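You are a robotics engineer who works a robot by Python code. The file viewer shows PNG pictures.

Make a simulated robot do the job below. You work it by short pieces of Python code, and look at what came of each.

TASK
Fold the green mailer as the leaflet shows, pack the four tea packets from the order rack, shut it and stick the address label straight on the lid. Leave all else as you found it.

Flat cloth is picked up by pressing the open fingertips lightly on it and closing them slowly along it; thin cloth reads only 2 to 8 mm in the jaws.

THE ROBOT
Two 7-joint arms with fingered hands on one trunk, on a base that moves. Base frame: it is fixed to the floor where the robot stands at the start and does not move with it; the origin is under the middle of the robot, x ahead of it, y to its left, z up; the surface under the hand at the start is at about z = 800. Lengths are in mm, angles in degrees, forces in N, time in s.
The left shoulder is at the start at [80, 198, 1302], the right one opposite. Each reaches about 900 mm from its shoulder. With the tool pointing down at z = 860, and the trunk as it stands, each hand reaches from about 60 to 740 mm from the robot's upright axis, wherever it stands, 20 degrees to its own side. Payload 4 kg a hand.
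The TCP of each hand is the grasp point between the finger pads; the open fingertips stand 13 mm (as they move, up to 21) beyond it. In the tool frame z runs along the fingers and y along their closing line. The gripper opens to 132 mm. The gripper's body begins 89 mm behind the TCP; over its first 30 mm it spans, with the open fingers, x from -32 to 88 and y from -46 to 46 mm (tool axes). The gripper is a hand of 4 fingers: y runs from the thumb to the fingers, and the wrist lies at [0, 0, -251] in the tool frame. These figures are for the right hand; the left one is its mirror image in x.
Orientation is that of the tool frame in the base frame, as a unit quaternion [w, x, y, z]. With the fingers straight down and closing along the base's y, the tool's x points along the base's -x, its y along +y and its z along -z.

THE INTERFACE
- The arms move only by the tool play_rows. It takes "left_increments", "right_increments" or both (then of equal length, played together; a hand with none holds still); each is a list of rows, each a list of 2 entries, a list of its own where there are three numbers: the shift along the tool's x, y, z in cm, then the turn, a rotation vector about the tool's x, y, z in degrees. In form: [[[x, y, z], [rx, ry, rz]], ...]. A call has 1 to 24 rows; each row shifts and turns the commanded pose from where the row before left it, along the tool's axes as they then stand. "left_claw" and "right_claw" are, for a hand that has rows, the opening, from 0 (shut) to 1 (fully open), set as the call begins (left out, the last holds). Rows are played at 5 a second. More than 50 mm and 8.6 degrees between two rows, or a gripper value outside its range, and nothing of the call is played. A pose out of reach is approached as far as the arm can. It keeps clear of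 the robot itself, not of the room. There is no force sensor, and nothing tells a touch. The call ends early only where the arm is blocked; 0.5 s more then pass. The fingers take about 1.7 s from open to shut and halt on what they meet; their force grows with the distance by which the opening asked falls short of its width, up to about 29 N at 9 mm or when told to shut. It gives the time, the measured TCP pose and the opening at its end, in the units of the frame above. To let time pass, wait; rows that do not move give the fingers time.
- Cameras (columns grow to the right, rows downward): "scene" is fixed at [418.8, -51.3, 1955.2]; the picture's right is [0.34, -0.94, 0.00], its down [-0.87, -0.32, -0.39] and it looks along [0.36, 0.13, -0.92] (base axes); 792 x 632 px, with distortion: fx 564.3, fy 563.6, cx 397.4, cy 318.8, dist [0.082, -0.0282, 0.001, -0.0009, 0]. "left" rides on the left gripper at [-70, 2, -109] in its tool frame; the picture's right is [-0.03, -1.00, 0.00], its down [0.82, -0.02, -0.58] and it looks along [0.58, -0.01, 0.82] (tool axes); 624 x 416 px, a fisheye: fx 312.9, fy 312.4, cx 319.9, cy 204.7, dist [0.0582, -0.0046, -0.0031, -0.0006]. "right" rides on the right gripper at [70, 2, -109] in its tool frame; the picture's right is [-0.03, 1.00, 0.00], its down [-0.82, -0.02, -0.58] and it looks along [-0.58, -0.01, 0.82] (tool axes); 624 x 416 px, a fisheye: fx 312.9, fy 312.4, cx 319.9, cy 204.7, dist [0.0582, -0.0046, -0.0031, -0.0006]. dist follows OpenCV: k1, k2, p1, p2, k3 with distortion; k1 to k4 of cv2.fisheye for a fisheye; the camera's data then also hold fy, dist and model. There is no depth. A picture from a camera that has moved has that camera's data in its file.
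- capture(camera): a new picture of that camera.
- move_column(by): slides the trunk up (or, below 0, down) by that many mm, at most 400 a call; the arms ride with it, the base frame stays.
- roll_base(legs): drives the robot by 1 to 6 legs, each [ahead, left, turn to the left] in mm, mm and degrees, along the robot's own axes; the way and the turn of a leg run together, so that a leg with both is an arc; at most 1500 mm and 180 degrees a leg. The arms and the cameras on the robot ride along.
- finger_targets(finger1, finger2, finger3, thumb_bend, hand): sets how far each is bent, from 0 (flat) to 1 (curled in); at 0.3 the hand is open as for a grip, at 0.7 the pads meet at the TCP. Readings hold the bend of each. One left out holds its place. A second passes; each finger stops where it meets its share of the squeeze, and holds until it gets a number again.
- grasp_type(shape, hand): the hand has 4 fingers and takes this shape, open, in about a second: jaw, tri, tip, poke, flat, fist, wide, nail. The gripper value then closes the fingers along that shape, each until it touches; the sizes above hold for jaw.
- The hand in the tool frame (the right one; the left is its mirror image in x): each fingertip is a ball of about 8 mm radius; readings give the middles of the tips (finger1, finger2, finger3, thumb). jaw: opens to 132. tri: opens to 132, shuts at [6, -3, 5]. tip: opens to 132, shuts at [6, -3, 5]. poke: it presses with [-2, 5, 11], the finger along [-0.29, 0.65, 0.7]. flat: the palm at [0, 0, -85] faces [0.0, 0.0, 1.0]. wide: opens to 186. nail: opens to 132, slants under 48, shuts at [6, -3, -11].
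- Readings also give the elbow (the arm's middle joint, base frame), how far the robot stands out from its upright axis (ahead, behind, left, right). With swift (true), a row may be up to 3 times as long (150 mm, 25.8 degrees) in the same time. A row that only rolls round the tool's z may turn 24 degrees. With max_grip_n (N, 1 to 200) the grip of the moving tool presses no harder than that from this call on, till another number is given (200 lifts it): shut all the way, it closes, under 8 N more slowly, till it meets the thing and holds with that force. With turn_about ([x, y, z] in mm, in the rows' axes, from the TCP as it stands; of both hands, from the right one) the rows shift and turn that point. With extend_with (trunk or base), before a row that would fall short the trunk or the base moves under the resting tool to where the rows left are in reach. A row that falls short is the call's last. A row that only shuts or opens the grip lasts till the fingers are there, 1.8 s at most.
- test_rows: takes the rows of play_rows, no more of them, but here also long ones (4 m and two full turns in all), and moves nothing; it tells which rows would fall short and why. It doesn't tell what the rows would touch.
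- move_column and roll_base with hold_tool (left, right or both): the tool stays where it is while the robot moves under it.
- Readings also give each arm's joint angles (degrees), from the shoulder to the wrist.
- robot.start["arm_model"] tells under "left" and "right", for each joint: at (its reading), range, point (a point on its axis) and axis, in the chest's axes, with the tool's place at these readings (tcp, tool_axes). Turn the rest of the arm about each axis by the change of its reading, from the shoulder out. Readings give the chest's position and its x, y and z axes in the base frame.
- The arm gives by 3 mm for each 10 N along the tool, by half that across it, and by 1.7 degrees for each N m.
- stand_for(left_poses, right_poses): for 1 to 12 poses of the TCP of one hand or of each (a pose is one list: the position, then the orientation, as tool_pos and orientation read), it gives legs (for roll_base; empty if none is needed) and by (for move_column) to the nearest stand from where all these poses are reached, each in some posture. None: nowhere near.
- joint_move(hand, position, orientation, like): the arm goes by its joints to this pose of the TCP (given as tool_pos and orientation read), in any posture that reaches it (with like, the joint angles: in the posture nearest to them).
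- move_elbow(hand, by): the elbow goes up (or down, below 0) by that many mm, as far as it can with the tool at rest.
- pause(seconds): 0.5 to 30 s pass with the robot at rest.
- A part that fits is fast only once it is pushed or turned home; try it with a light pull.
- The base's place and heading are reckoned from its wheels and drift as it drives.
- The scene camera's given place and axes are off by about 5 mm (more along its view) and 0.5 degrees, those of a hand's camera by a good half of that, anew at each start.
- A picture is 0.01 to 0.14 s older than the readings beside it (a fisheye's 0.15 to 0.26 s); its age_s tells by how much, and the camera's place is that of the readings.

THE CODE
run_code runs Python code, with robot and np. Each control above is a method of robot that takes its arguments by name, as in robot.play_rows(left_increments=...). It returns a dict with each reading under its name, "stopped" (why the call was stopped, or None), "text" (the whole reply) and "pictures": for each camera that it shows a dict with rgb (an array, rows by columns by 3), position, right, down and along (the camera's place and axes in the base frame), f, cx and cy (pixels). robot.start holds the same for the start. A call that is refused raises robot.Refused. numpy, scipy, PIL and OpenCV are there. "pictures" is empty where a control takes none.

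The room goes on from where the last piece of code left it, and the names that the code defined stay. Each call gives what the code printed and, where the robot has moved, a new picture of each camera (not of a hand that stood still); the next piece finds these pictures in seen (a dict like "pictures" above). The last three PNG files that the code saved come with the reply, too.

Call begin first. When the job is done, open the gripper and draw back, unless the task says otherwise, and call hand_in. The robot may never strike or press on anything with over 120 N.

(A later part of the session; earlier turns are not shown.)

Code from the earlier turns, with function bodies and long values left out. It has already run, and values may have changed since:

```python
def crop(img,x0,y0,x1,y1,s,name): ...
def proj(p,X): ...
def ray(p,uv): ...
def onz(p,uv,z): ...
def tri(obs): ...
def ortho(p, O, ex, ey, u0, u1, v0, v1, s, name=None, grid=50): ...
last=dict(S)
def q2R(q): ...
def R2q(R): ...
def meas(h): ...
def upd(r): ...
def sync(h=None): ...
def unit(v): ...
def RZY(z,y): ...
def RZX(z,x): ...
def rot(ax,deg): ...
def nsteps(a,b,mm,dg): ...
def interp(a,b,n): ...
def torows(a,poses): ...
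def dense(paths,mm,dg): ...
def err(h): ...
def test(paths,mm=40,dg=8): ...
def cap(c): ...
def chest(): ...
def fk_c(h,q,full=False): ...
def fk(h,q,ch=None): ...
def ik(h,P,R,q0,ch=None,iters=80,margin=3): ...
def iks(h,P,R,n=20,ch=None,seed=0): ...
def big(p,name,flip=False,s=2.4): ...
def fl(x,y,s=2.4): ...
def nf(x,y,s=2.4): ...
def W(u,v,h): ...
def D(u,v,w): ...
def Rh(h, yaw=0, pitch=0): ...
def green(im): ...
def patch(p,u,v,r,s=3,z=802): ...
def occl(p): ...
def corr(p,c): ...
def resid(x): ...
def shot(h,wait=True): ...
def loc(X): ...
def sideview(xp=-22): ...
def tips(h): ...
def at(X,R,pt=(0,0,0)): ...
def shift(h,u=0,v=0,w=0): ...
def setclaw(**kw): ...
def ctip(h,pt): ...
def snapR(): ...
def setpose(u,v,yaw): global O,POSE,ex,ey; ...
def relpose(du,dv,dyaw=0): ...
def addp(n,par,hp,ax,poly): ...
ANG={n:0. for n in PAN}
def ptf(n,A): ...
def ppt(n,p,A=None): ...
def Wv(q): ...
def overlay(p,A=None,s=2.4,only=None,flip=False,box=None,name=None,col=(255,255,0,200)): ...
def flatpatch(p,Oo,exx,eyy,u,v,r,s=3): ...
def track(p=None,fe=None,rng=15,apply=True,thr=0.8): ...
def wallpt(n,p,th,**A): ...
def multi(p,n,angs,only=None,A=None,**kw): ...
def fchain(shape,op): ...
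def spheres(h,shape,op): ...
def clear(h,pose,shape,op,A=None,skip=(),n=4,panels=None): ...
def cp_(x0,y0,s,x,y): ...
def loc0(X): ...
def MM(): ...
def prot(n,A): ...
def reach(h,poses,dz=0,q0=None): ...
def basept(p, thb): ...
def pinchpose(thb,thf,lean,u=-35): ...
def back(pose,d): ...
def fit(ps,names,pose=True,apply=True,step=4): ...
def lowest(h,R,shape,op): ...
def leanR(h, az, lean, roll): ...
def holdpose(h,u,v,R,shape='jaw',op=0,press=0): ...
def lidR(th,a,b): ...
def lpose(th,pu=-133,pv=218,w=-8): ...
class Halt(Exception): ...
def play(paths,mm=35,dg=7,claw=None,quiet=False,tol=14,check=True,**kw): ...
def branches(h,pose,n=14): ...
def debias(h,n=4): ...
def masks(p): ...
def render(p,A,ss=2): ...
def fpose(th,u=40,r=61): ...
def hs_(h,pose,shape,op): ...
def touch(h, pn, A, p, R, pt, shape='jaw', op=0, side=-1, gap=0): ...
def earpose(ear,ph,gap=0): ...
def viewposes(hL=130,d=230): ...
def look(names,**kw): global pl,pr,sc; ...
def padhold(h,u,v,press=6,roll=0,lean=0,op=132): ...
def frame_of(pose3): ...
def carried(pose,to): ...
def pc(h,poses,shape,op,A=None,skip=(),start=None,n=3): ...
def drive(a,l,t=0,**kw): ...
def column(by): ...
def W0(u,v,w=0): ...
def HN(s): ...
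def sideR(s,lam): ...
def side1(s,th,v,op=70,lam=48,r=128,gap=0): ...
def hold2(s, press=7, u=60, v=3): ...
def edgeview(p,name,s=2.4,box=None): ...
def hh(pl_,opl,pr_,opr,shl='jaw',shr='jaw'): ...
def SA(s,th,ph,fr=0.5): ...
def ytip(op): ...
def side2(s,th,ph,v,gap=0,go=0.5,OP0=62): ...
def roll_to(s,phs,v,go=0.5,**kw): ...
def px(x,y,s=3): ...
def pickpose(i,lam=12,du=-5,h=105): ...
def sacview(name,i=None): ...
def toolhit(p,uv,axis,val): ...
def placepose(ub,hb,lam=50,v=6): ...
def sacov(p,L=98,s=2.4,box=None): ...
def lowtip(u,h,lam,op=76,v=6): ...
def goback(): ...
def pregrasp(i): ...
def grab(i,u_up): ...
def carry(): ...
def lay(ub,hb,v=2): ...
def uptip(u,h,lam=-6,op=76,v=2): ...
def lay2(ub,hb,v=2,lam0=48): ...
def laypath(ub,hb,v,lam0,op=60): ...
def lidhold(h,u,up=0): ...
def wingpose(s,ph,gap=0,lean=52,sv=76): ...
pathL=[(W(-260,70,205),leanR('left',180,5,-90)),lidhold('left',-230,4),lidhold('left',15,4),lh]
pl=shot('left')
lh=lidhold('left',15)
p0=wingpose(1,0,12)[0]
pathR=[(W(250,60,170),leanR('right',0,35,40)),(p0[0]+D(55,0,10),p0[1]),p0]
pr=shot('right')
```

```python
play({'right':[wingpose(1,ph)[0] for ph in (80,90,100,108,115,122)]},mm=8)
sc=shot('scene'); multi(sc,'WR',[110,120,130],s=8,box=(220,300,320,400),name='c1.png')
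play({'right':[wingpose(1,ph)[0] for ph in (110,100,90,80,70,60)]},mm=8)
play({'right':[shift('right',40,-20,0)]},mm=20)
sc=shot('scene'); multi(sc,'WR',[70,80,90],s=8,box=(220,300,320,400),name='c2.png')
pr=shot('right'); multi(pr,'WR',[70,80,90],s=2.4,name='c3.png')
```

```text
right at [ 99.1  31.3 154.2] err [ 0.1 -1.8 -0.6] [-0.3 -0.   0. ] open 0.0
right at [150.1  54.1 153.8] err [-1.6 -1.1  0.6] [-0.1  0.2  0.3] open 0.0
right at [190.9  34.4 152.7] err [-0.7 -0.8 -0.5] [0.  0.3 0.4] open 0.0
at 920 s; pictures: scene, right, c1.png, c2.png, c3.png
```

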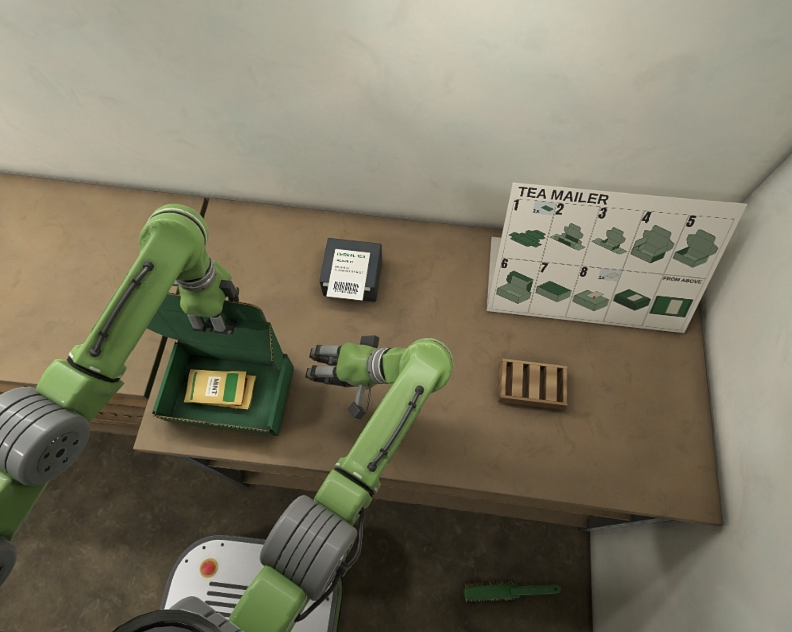

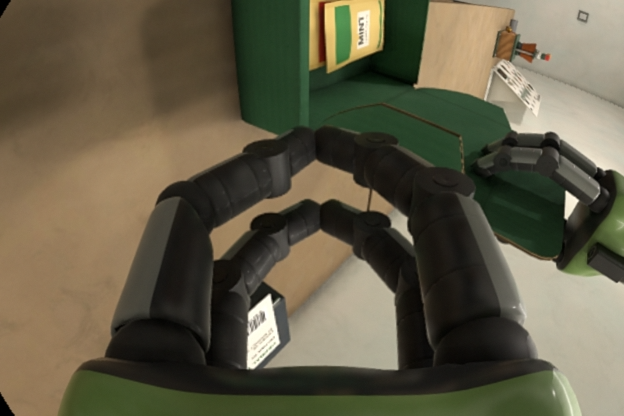

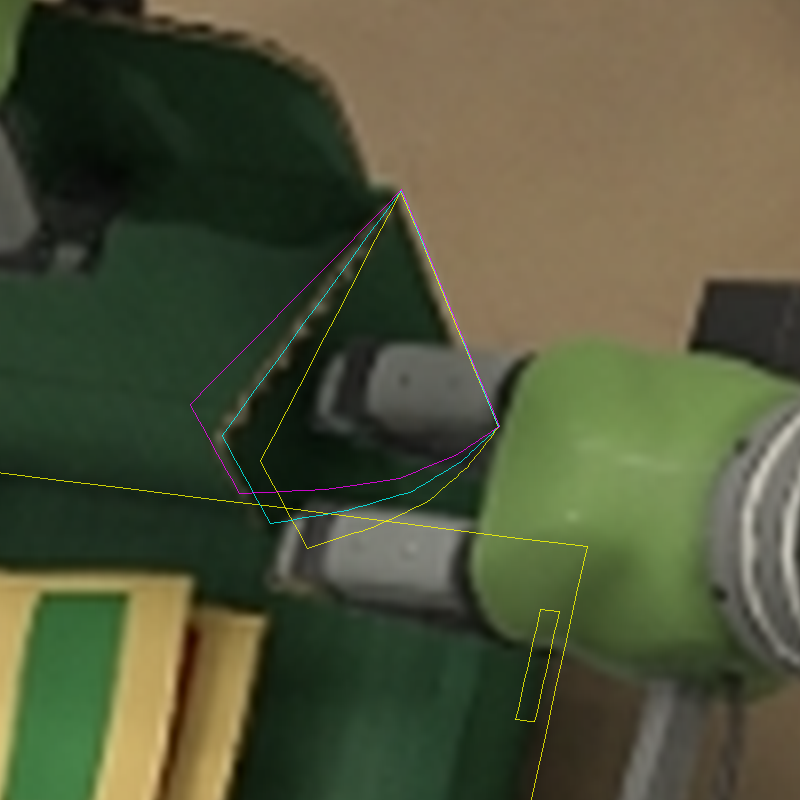

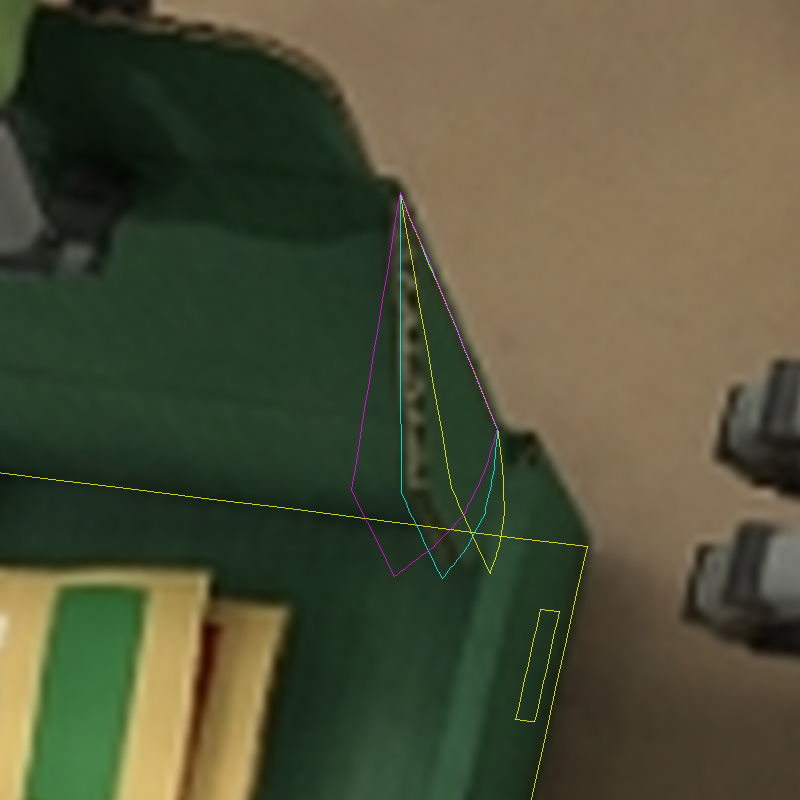

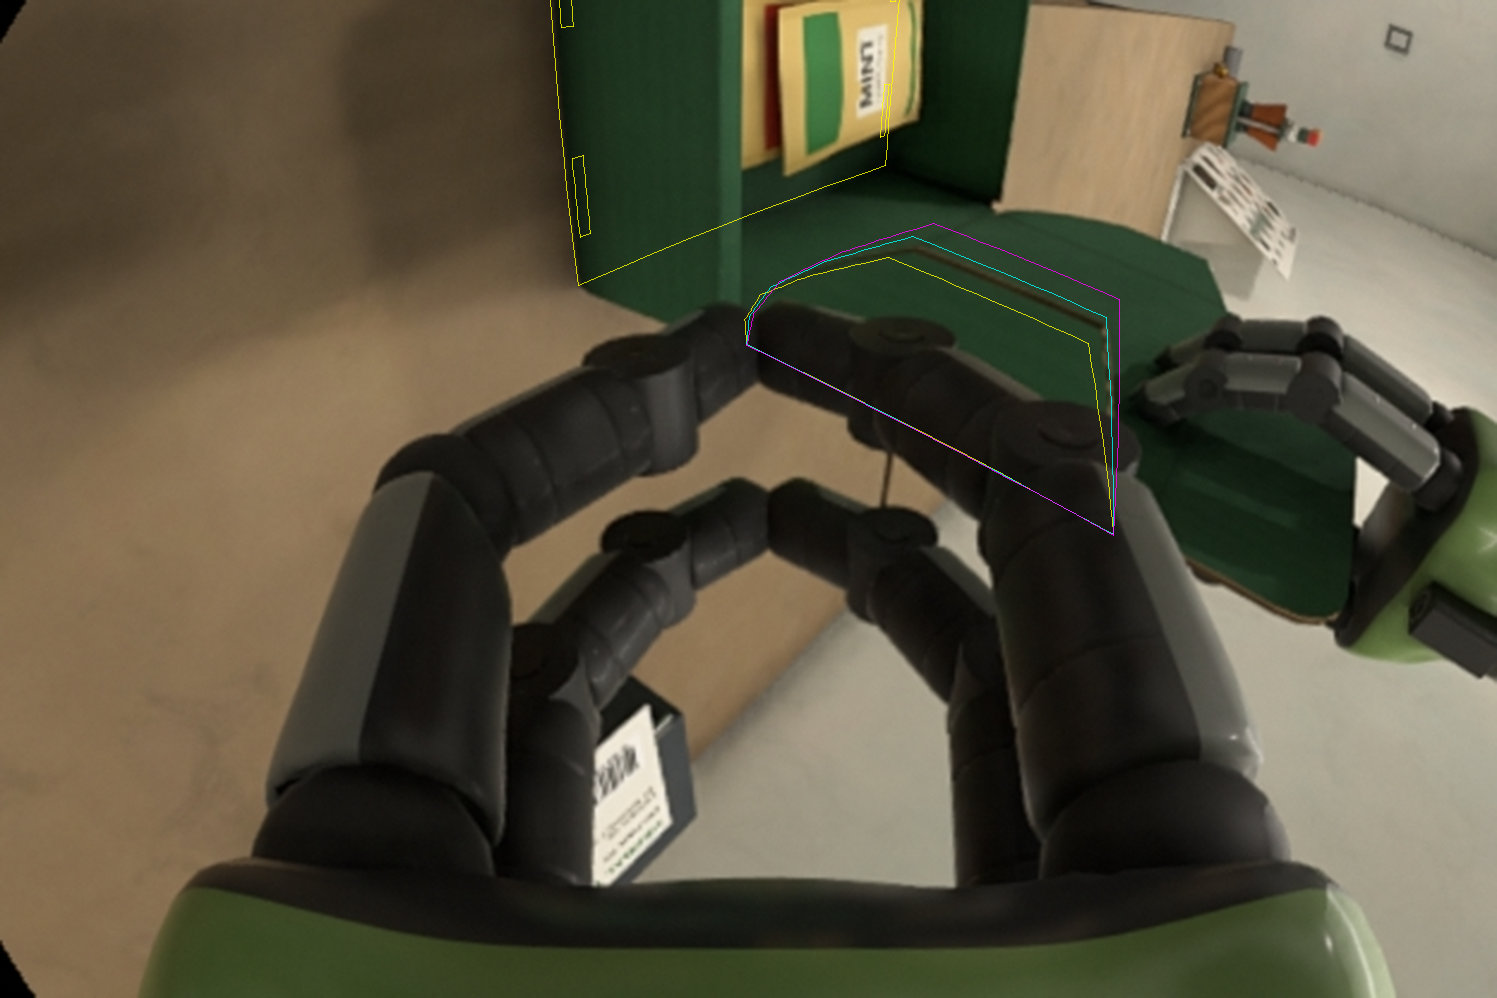

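```python
play({'right':[wingpose(1,65)[0]]},mm=20)
play({'right':[wingpose(1,ph)[0] for ph in (80,90,100,110,120,127,134)]},mm=8)
sc=shot('scene'); multi(sc,'WR',[120,130,140],s=8,box=(220,300,320,400),name='c1.png')
play({'right':[wingpose(1,ph)[0] for ph in (122,110,100,90,80,70)]},mm=8)
play({'right':[shift('right',45,-20,0)]},mm=20)
sc=shot('scene'); multi(sc,'WR',[80,90,100],s=8,box=(220,300,320,400),name='c2.png')
```

```text
right at [146.4  49.3 153.1] err [-1.4 -2.  -0.4] [-0.   0.3  0.3] open 0.0
right at [ 90.4  31.8 155.4] err [-0.4 -2.1  0.6] [-0.2  0.2  0.3] open 0.0
right at [142.   46.4 154.1] err [-1.4 -1.4  0.4] [-0.   0.2  0.6] open 0.0
right at [187.9  27.9 152. ] err [-0.4  0.1 -1.7] [-0.   0.   0.5] open 0.0
at 926 s; pictures: scene, right, c1.png, c2.png
```

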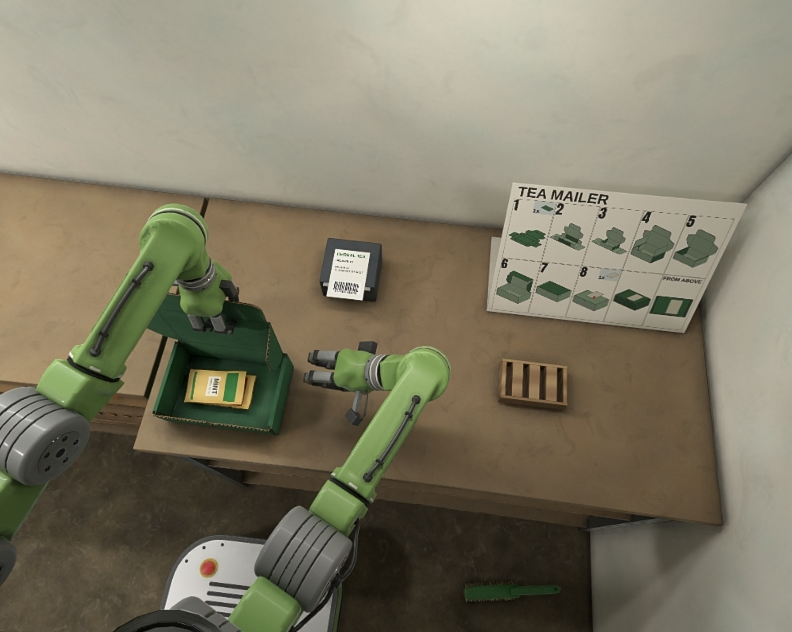

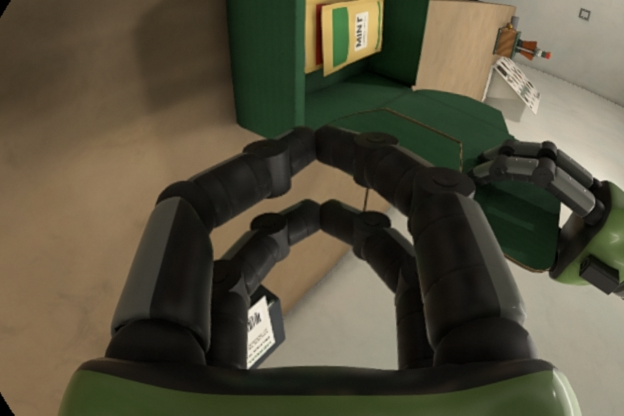

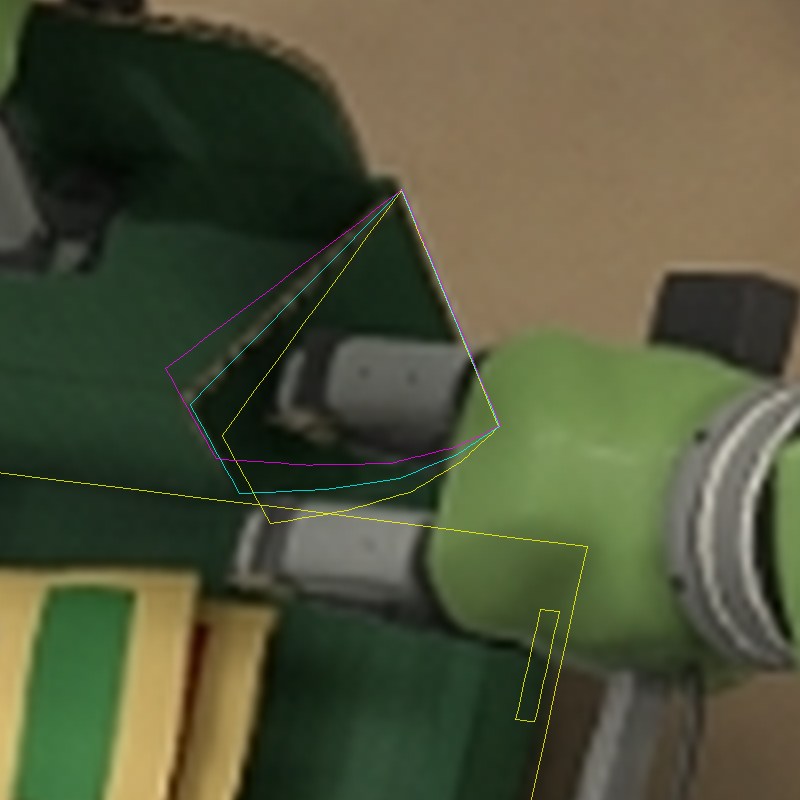

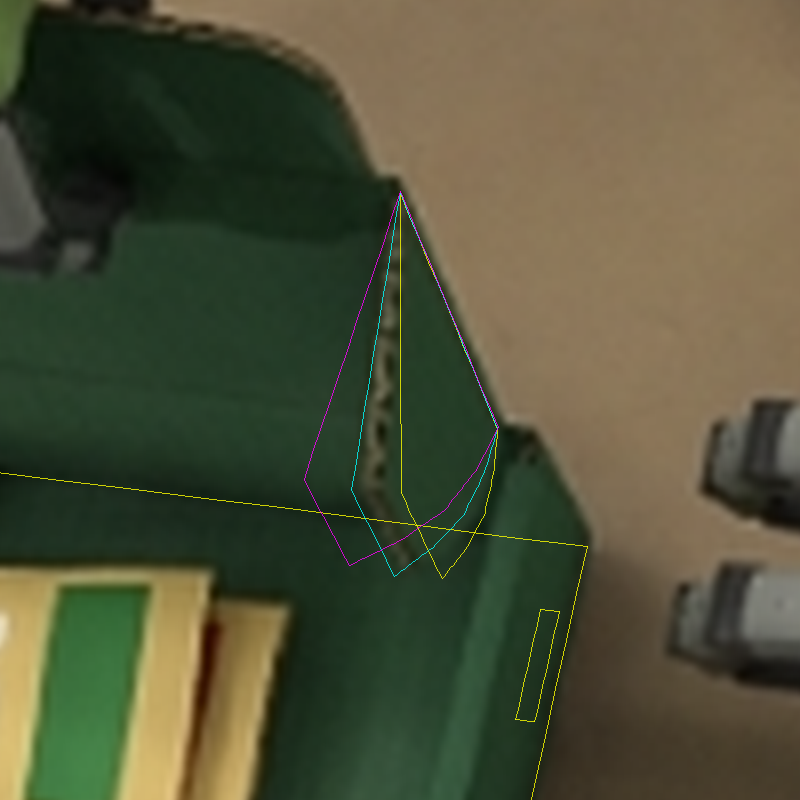

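```python
play({'right':[wingpose(1,75)[0]]},mm=20)
play({'right':[wingpose(1,ph)[0] for ph in (90,100,110,120,130,137.5)]},mm=8)
play({'right':[wingpose(1,ph)[0] for ph in (122,110,100,90,80,70)]},mm=8)
play({'right':[shift('right',70,-20,0)]},mm=20)
ANG['WR']=89
sc=shot('scene'); multi(sc,'WR',[80,90,100],s=8,box=(220,300,320,400),name='c2.png')
setclaw(left=44/132); upd(robot.pause(seconds=0.6))
pathL=[lidhold('left',15,5),lidhold('left',-235,5),(W(-260,60,190),leanR('left',180,15,-70))]
print(pc('left',pathL,'jaw',44))
play({'left':pathL},mm=20)
# edge-on look at the right wing
pv=(W(102,-20,150),Rh('right',0))
pathR=[(W(200,-20,150),leanR('right',0,20,0)),pv]
print(pc('right',pathR,'jaw',50))
play({'right':pathR},claw={'right':50/132})
pr=shot('right'); overlay(pr,s=3,name='c1.png',only=['base','IR','SR','lid','WR'],box=(150,0,480,400))
```

```text
right at [135.1  43.3 154.4] err [-3.6 -0.9  0.4] [-0.   0.4  0.5] open 0.0
right at [ 87.3  31.9 155. ] err [-0.9 -2.6  0.3] [-0.2  0.2  0.4] open 0.0
right at [143.8  45.8 154.1] err [ 0.4 -2.   0.4] [-0.2  0.1  0.5] open 0.0
right at [213.3  26.8 155.3] err [-0.  -1.   1.6] [-0.2  0.   0.4] open 0.0
([(19.6, 'palm-tuck', 0), (20.6, 'f1tip-WL', 9), (20.6, 'f1tip-lid', 0)], 29)
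left at [-258.6   58.9  191.1] err [ 1.4 -1.1  1.1] [ 0.2 -0.2  0.2] open 42.7
([(13.4, 'f2tip-WR', 14), (13.8, 'f2b-WR', 13), (14.3, 'f2c-WR', 13)], 18)
right at [ 98.4 -23.6 148.5] err [-3.6 -3.6 -1.5] [-0.3  0.3  0.3] open 49.2
at 943 s; pictures: scene, right, left, c2.png, c1.png
```

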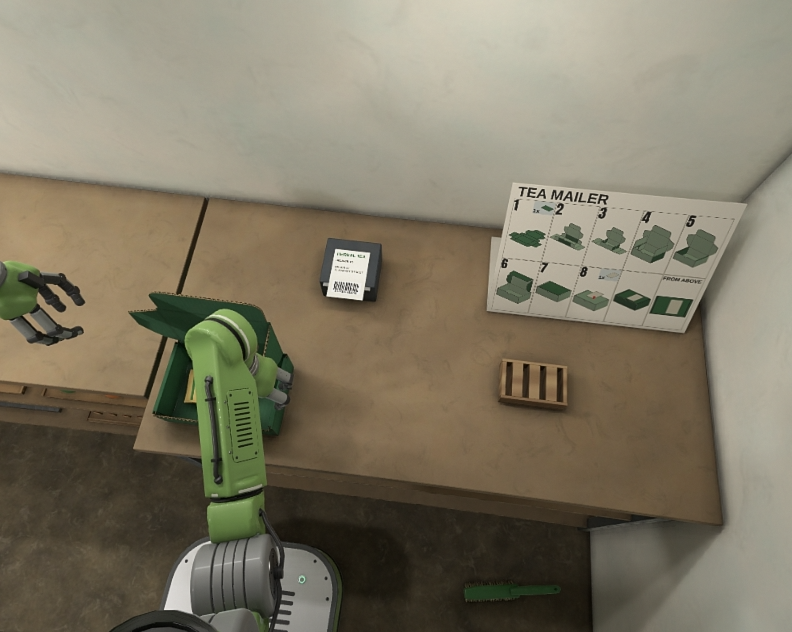

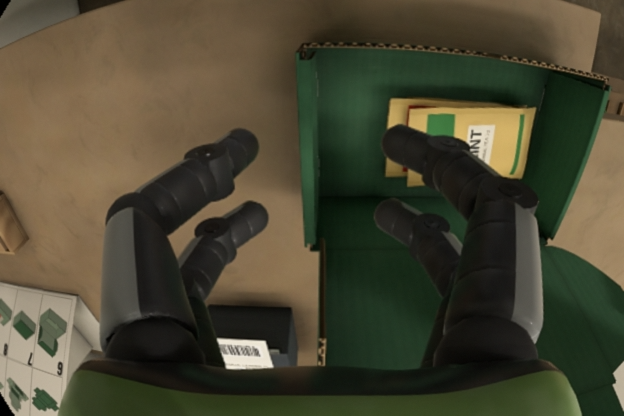

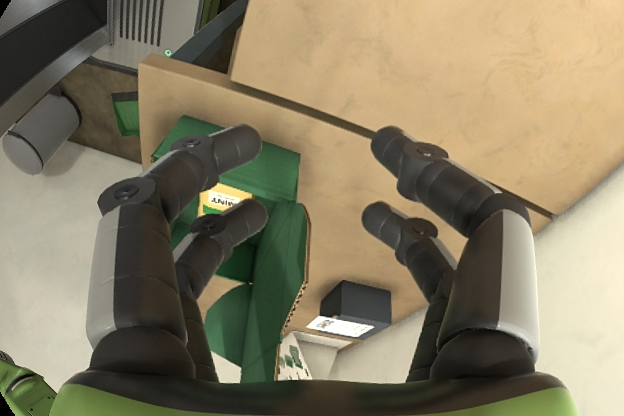

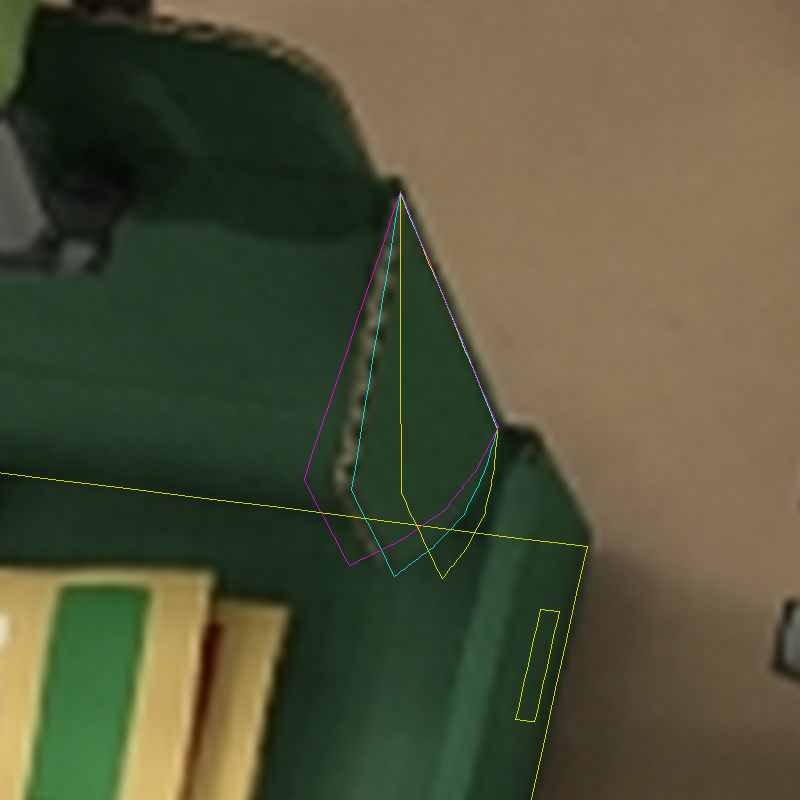

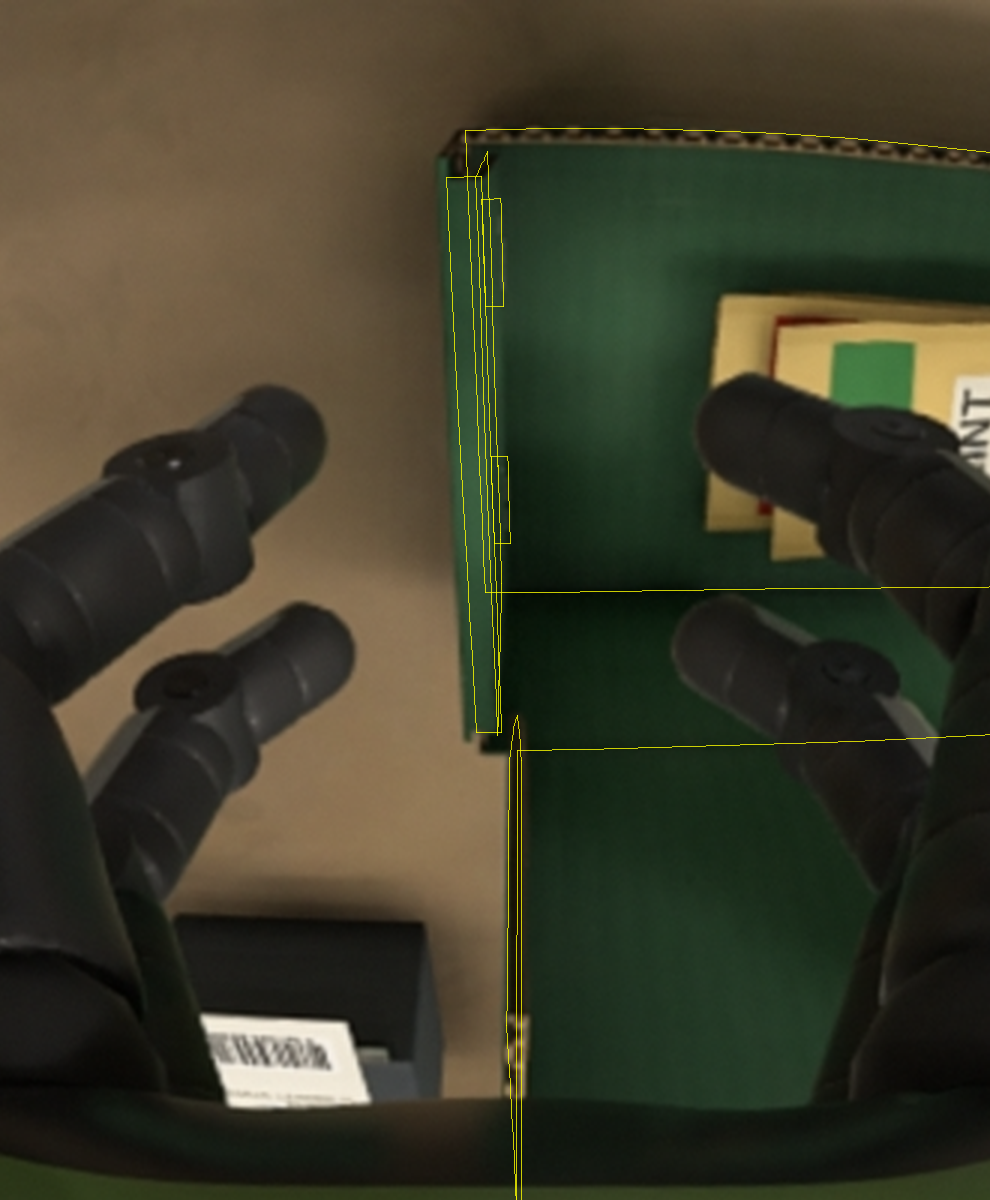

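```python
ANG['WR']=92
play({'right':[(W(200,-20,150),leanR('right',0,10,0))]},claw={'right':44/132})
debias('right')
lh=lidhold('right',-15)
pathR=[(W(215,50,205),leanR('right',0,5,70)),lidhold('right',190,26),lidhold('right',30,26),lidhold('right',-15,5),lh]
c=pc('right',pathR,'jaw',44); print(c); assert c[0][0][0]>8
p0=wingpose(-1,0,12)[0]
pathL=[(W(-255,80,175),leanR('left',180,35,-35)),(p0[0]+D(-55,0,10),p0[1]),p0]
c=pc('left',pathL,'jaw',0); print(c); assert c[0][0][0]>8
print(test({'right':pathR}),test({'left':pathL}))
play({'right':pathR[:2]})
pr=shot('right'); overlay(pr,s=2,name='c1.png')
```

```text
right at [197.5 -26.7 145.9] err [-2.5 -6.7 -4.1] [-0.4  0.9  0.3] open 44.3
debias right [-3.2  0.3 -1.2] [1.8 0.7 3.1]
([(14.9, 'palm-tuck', 43), (17.2, 'f2tip-WR', 29), (17.3, 'f1tip-WR', 32)], 44)
([(12.2, 'f1b-WL', 25), (14.7, 'f1c-WL', 24), (15.6, 'f1tip-WL', 24)], 26)
every row is in reach
right fingertips at the last pose, as now bent (base frame): [[662.0, 389.0, 1001.0], [655.0, 424.0, 1001.0], [713.0, 437.0, 997.0], [721.0, 401.0, 997.0]] every row is in reach
left fingertips at the last pose, as now bent (base frame): [[681.0, 537.0, 970.0], [716.0, 545.0, 970.0], [708.0, 581.0, 922.0], [672.0, 572.0, 922.0]]
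right at [189.1  88.  227.1] err [-0.9 -0.4  0.2] [ 0.3 -0.3 -0. ] open 44.1
at 953 s; pictures: scene, right, c1.png
```

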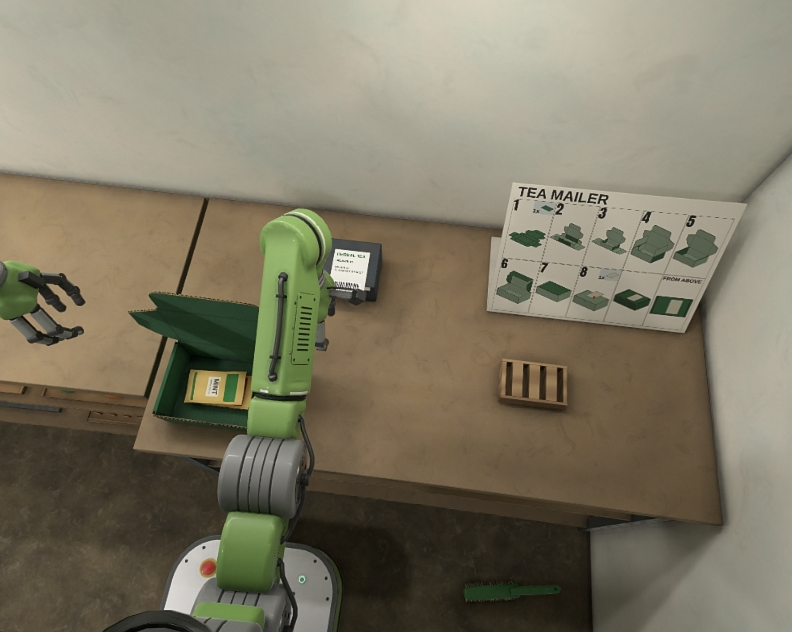

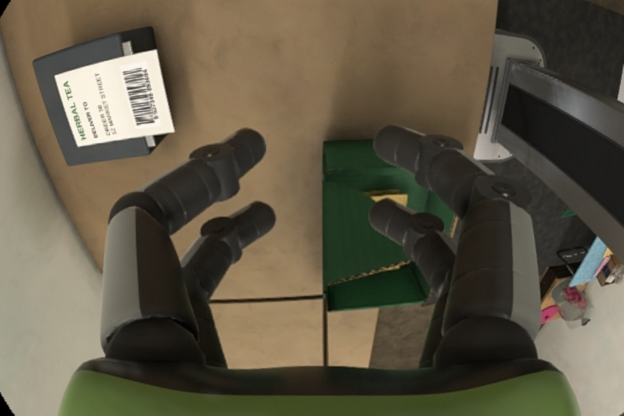

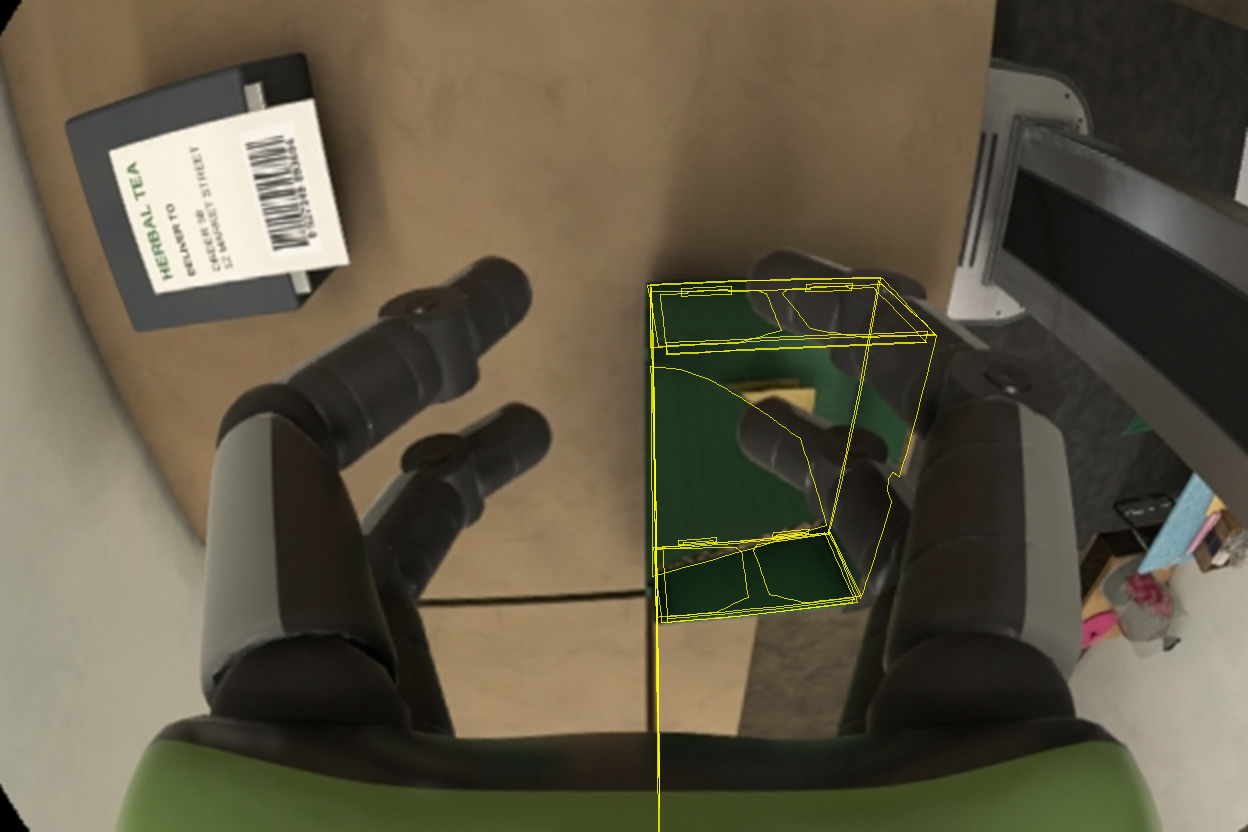

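```python
setclaw(left=0)
play({'right':pathR[2:4]},mm=20)
play({'right':[lh]},mm=5)
play({'right':[lh]},claw={'right':0},max_grip_n=200,check=False,quiet=True); upd(robot.pause(seconds=0.8))
print(last['right_opening'],last['right_fingertips'],err('right'))
play({'left':pathL},mm=25)
print(err('right'),last['chest position'],last['left_joint angles'])
pl=shot('left'); overlay(pl,s=2,name='c1.png')
```

```text
right at [-16.3  88.7 207.2] err [-1.4  1.7  1.3] [ 0.2 -0.4 -0. ] open 44.1
right at [-17.2  88.3 203.3] err [-2.2  1.7  2.4] [ 0.1 -0.5 -0. ] open 44.1
0.2 [[18.7, 5.2, 5.1], [-18.5, 6.5, 4.5], [-17.2, -7.1, 3.0], [17.9, -6.0, 4.2]] (array([1.8, 2.4, 2.5]), array([-0.1, -0.3, -0.2]))
left at [-159.5  126.3  150.7] err [0.5 0.7 2.8] [ 0.1 -0.1  0.1] open 0.0
(array([1.5, 1.9, 2.8]), array([-0.1, -0.3, -0. ])) [145.7, 273.5, 1324.5] [17.3, 26.6, 54.3, 2.8, 92.4, -122.9, -63.9]
at 967 s; pictures: scene, right, left, c1.png
```

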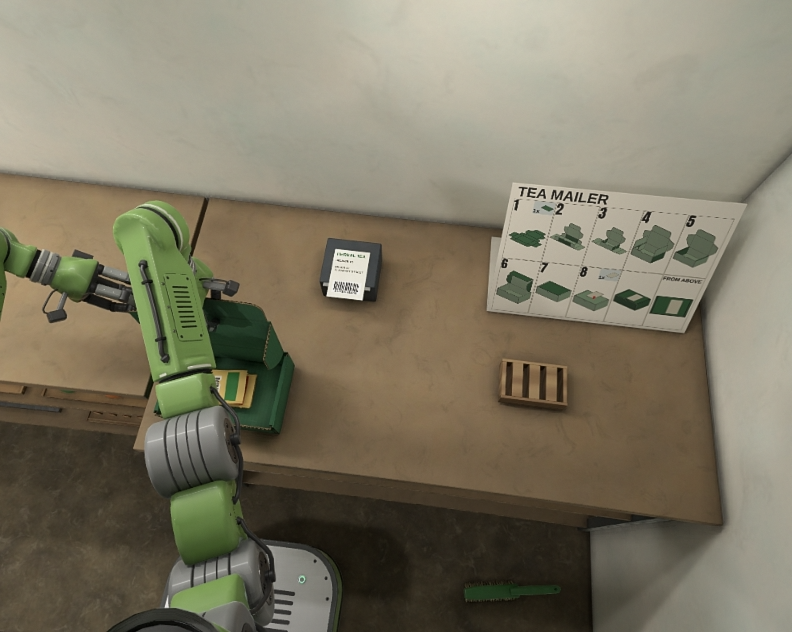

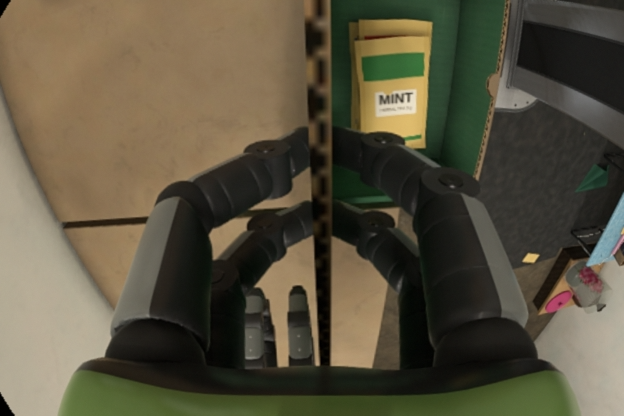

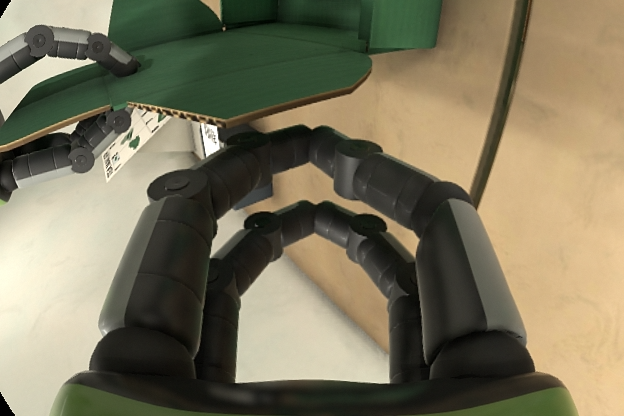

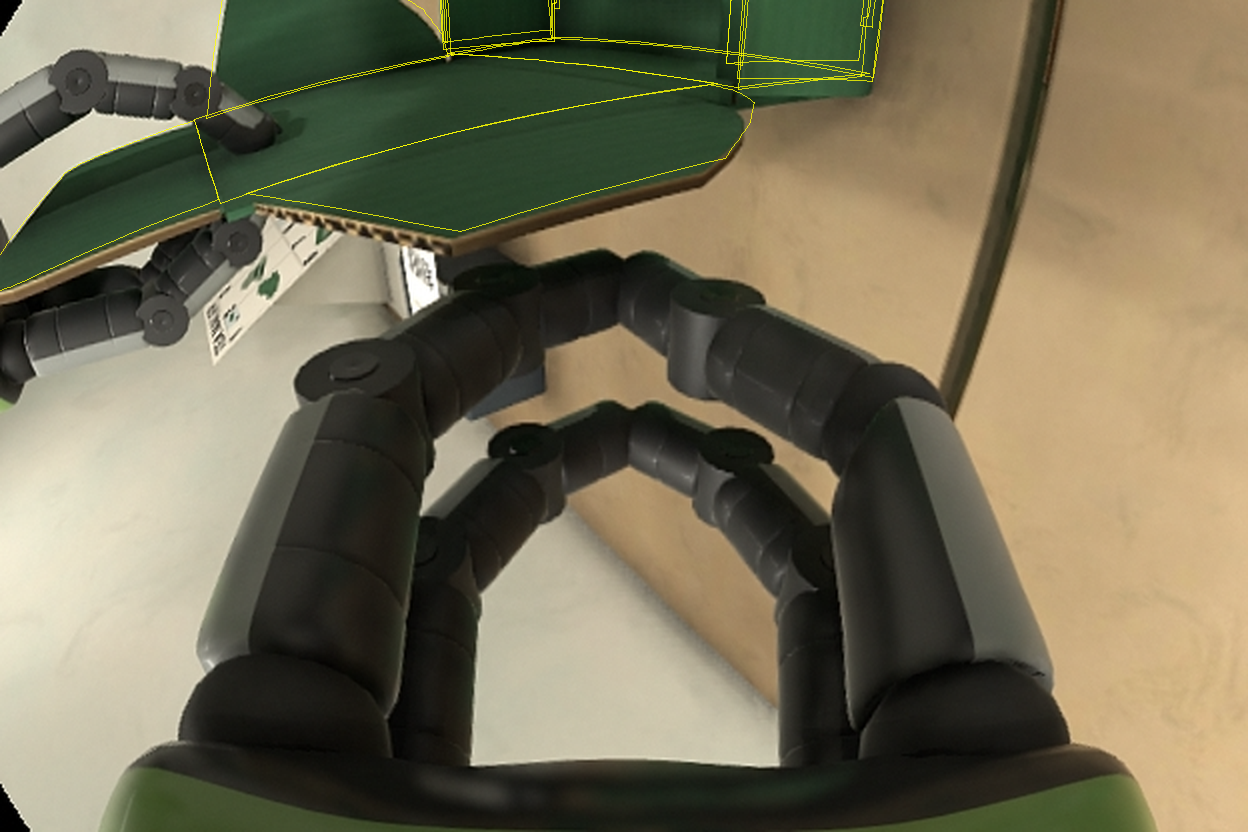

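```python
relpose(0,2.5)
play({'left':[wingpose(-1,ph)[0] for ph in list(range(0,121,10))+[127,133]]},mm=8)
play({'left':[wingpose(-1,ph)[0] for ph in (122,110,100,90,80,70)]},mm=8)
play({'left':[(W(-185,-25,150),leanR('left',190,45,0))]},mm=20,claw={'left':50/132})
pl=shot('left'); multi(pl,'WL',[80,90,100],s=2.4,name='c1.png')
pr=shot('right',False); multi(pr,'WL',[80,90,100],s=2.4,name='c2.png')
```

```text
left at [-92.4  34.9 155.4] err [-1.   1.1  0.6] [ 0.  -0.3  0.4] open 0.0
left at [-143.2   48.9  154.6] err [0.2 1.1 0.9] [-0.1 -0.6  0.2] open 0.0
left at [-182.2  -29.8  141.9] err [ 2.8 -4.7 -8.1] [-1.   0.4  0.3] open 49.6
at 977 s; pictures: scene, left, c1.png, c2.png
```

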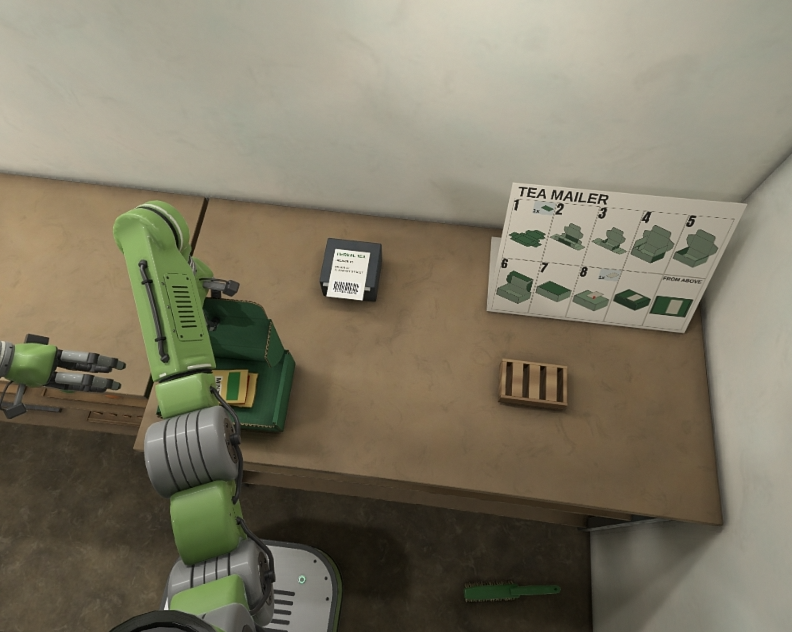

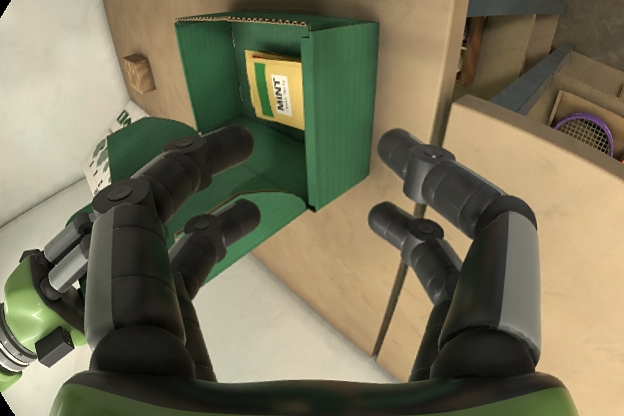

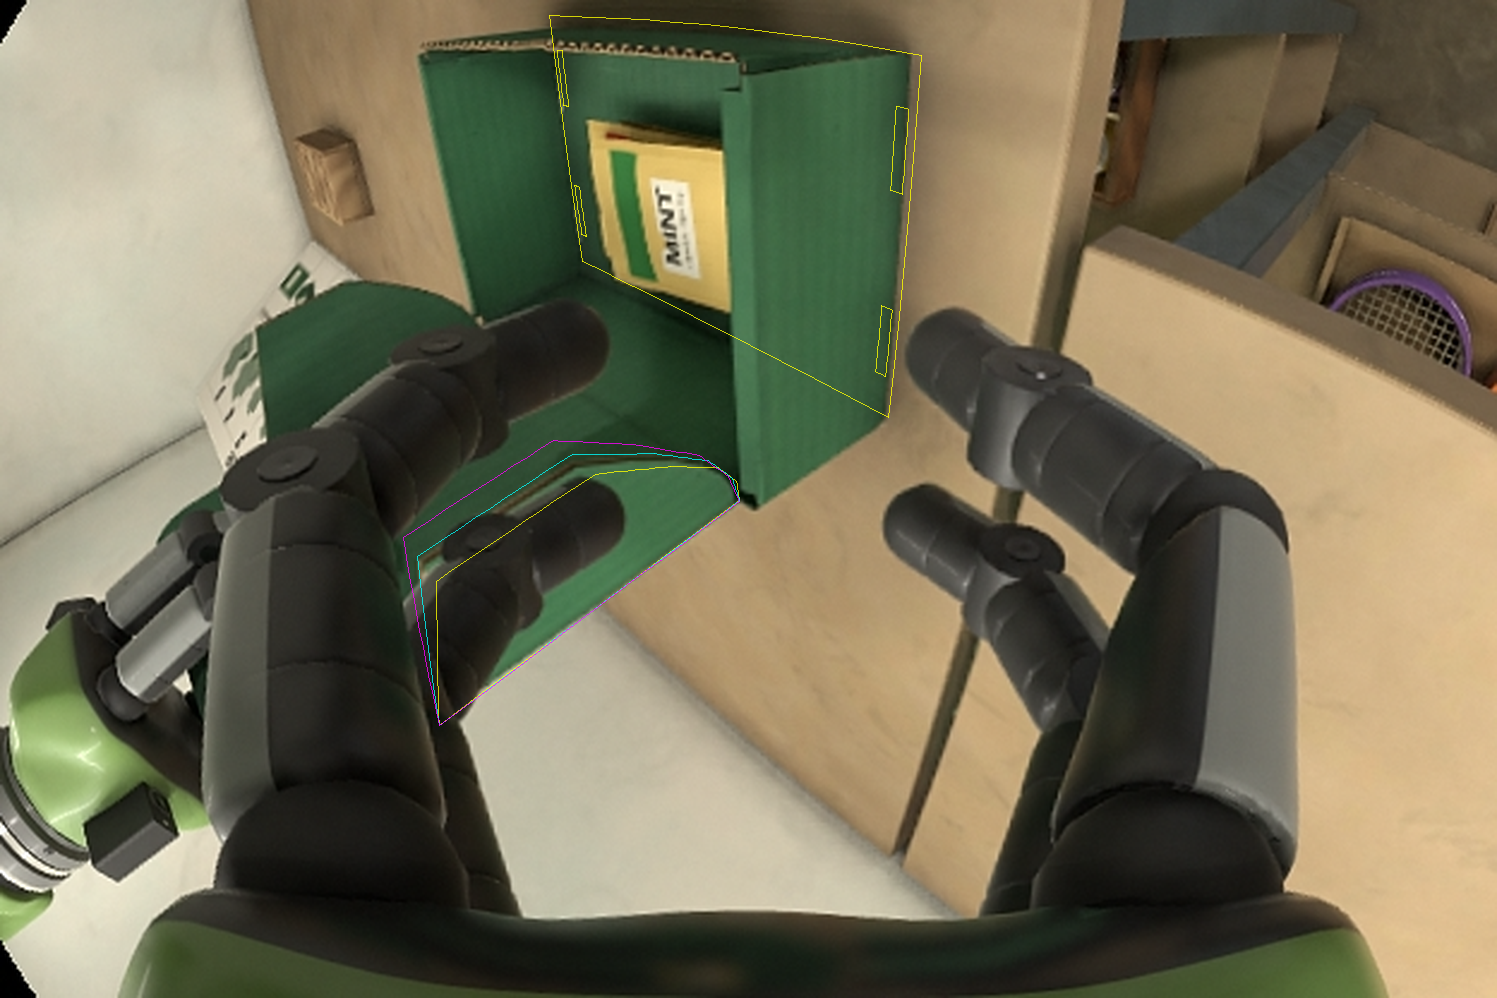

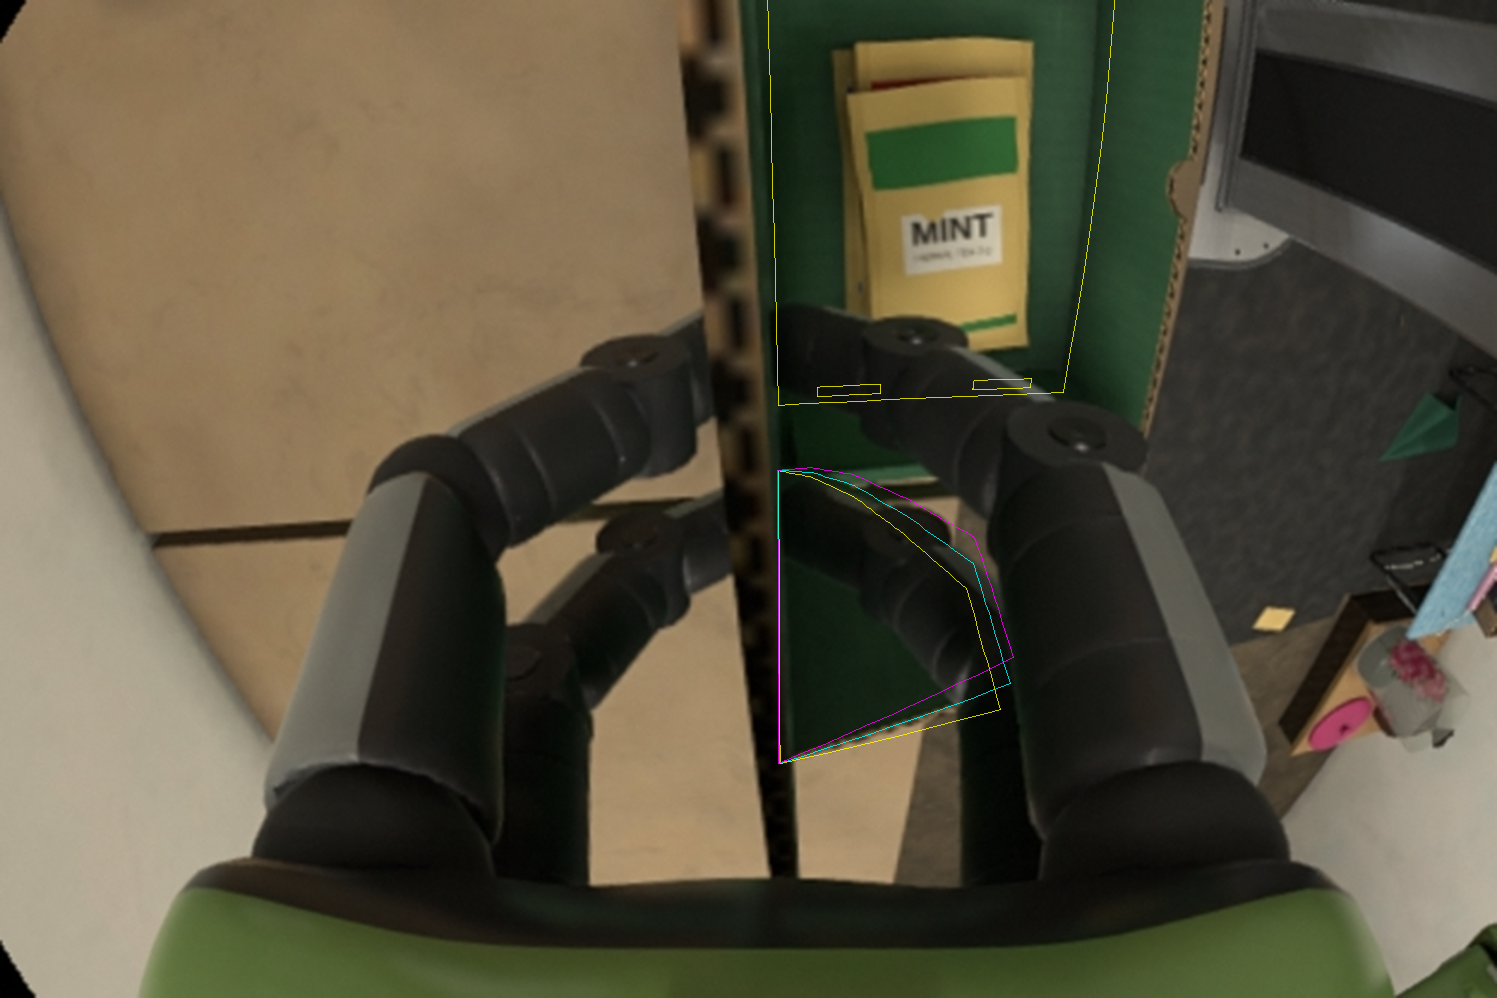

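```python
ANG['WL']=88; relpose(1.5,2,2)
setclaw(right=48/132); upd(robot.pause(seconds=0.6))
pathR=[lidhold('right',-15,5),lidhold('right',30,26),lidhold('right',190,26),(W(240,40,180),leanR('right',0,15,90)),viewposes()['right'][0]]
c=pc('right',pathR,'jaw',48); print(c); assert c[0][0][0]>8
play({'right':pathR},mm=25)
play({'left':[(W(-220,0,135),leanR('left',180,25,-60)),viewposes()['left'][0]]})
setclaw(left=1,right=1); debias('left'); debias('right'); play(viewposes())
look(['B','lid'])
```

```text
([(17.9, 'f2tip-WR', 13), (18.0, 'f1tip-WR', 10), (19.6, 'palm-tuck', 0)], 33)
right at [230.4   1.3 132.3] err [0.4 1.3 2.3] [-0.2 -0.3  0. ] open 48.0
left at [-230.4   -0.   131. ] err [-0.4  0.   1. ] [ 0.  -0.4  0.2] open 49.6
debias left [-0.7 -0.9 -0.1] [0.7 0.6 0.2]
debias right [ 2.  -0.4  1.6] [0.6 0.5 0.7]
left at [-229.5    0.9  130.6] err [0.4 0.9 0.6] [-0.   0.1  0. ] open 131.2
right at [2.300e+02 2.000e-01 1.299e+02] err [ 0.   0.2 -0.1] [ 0.4 -0.1  0.1] open 131.6
fit {'B': (86.1, 0.1), 'lid': (1.6, 0.1), 'u': (32.2, 0.3), 'v': (-51.6, 0.2), 'yaw': (-2.9, 0.2)}
at 995 s; pictures: scene, right, left, a.png, b.png
```

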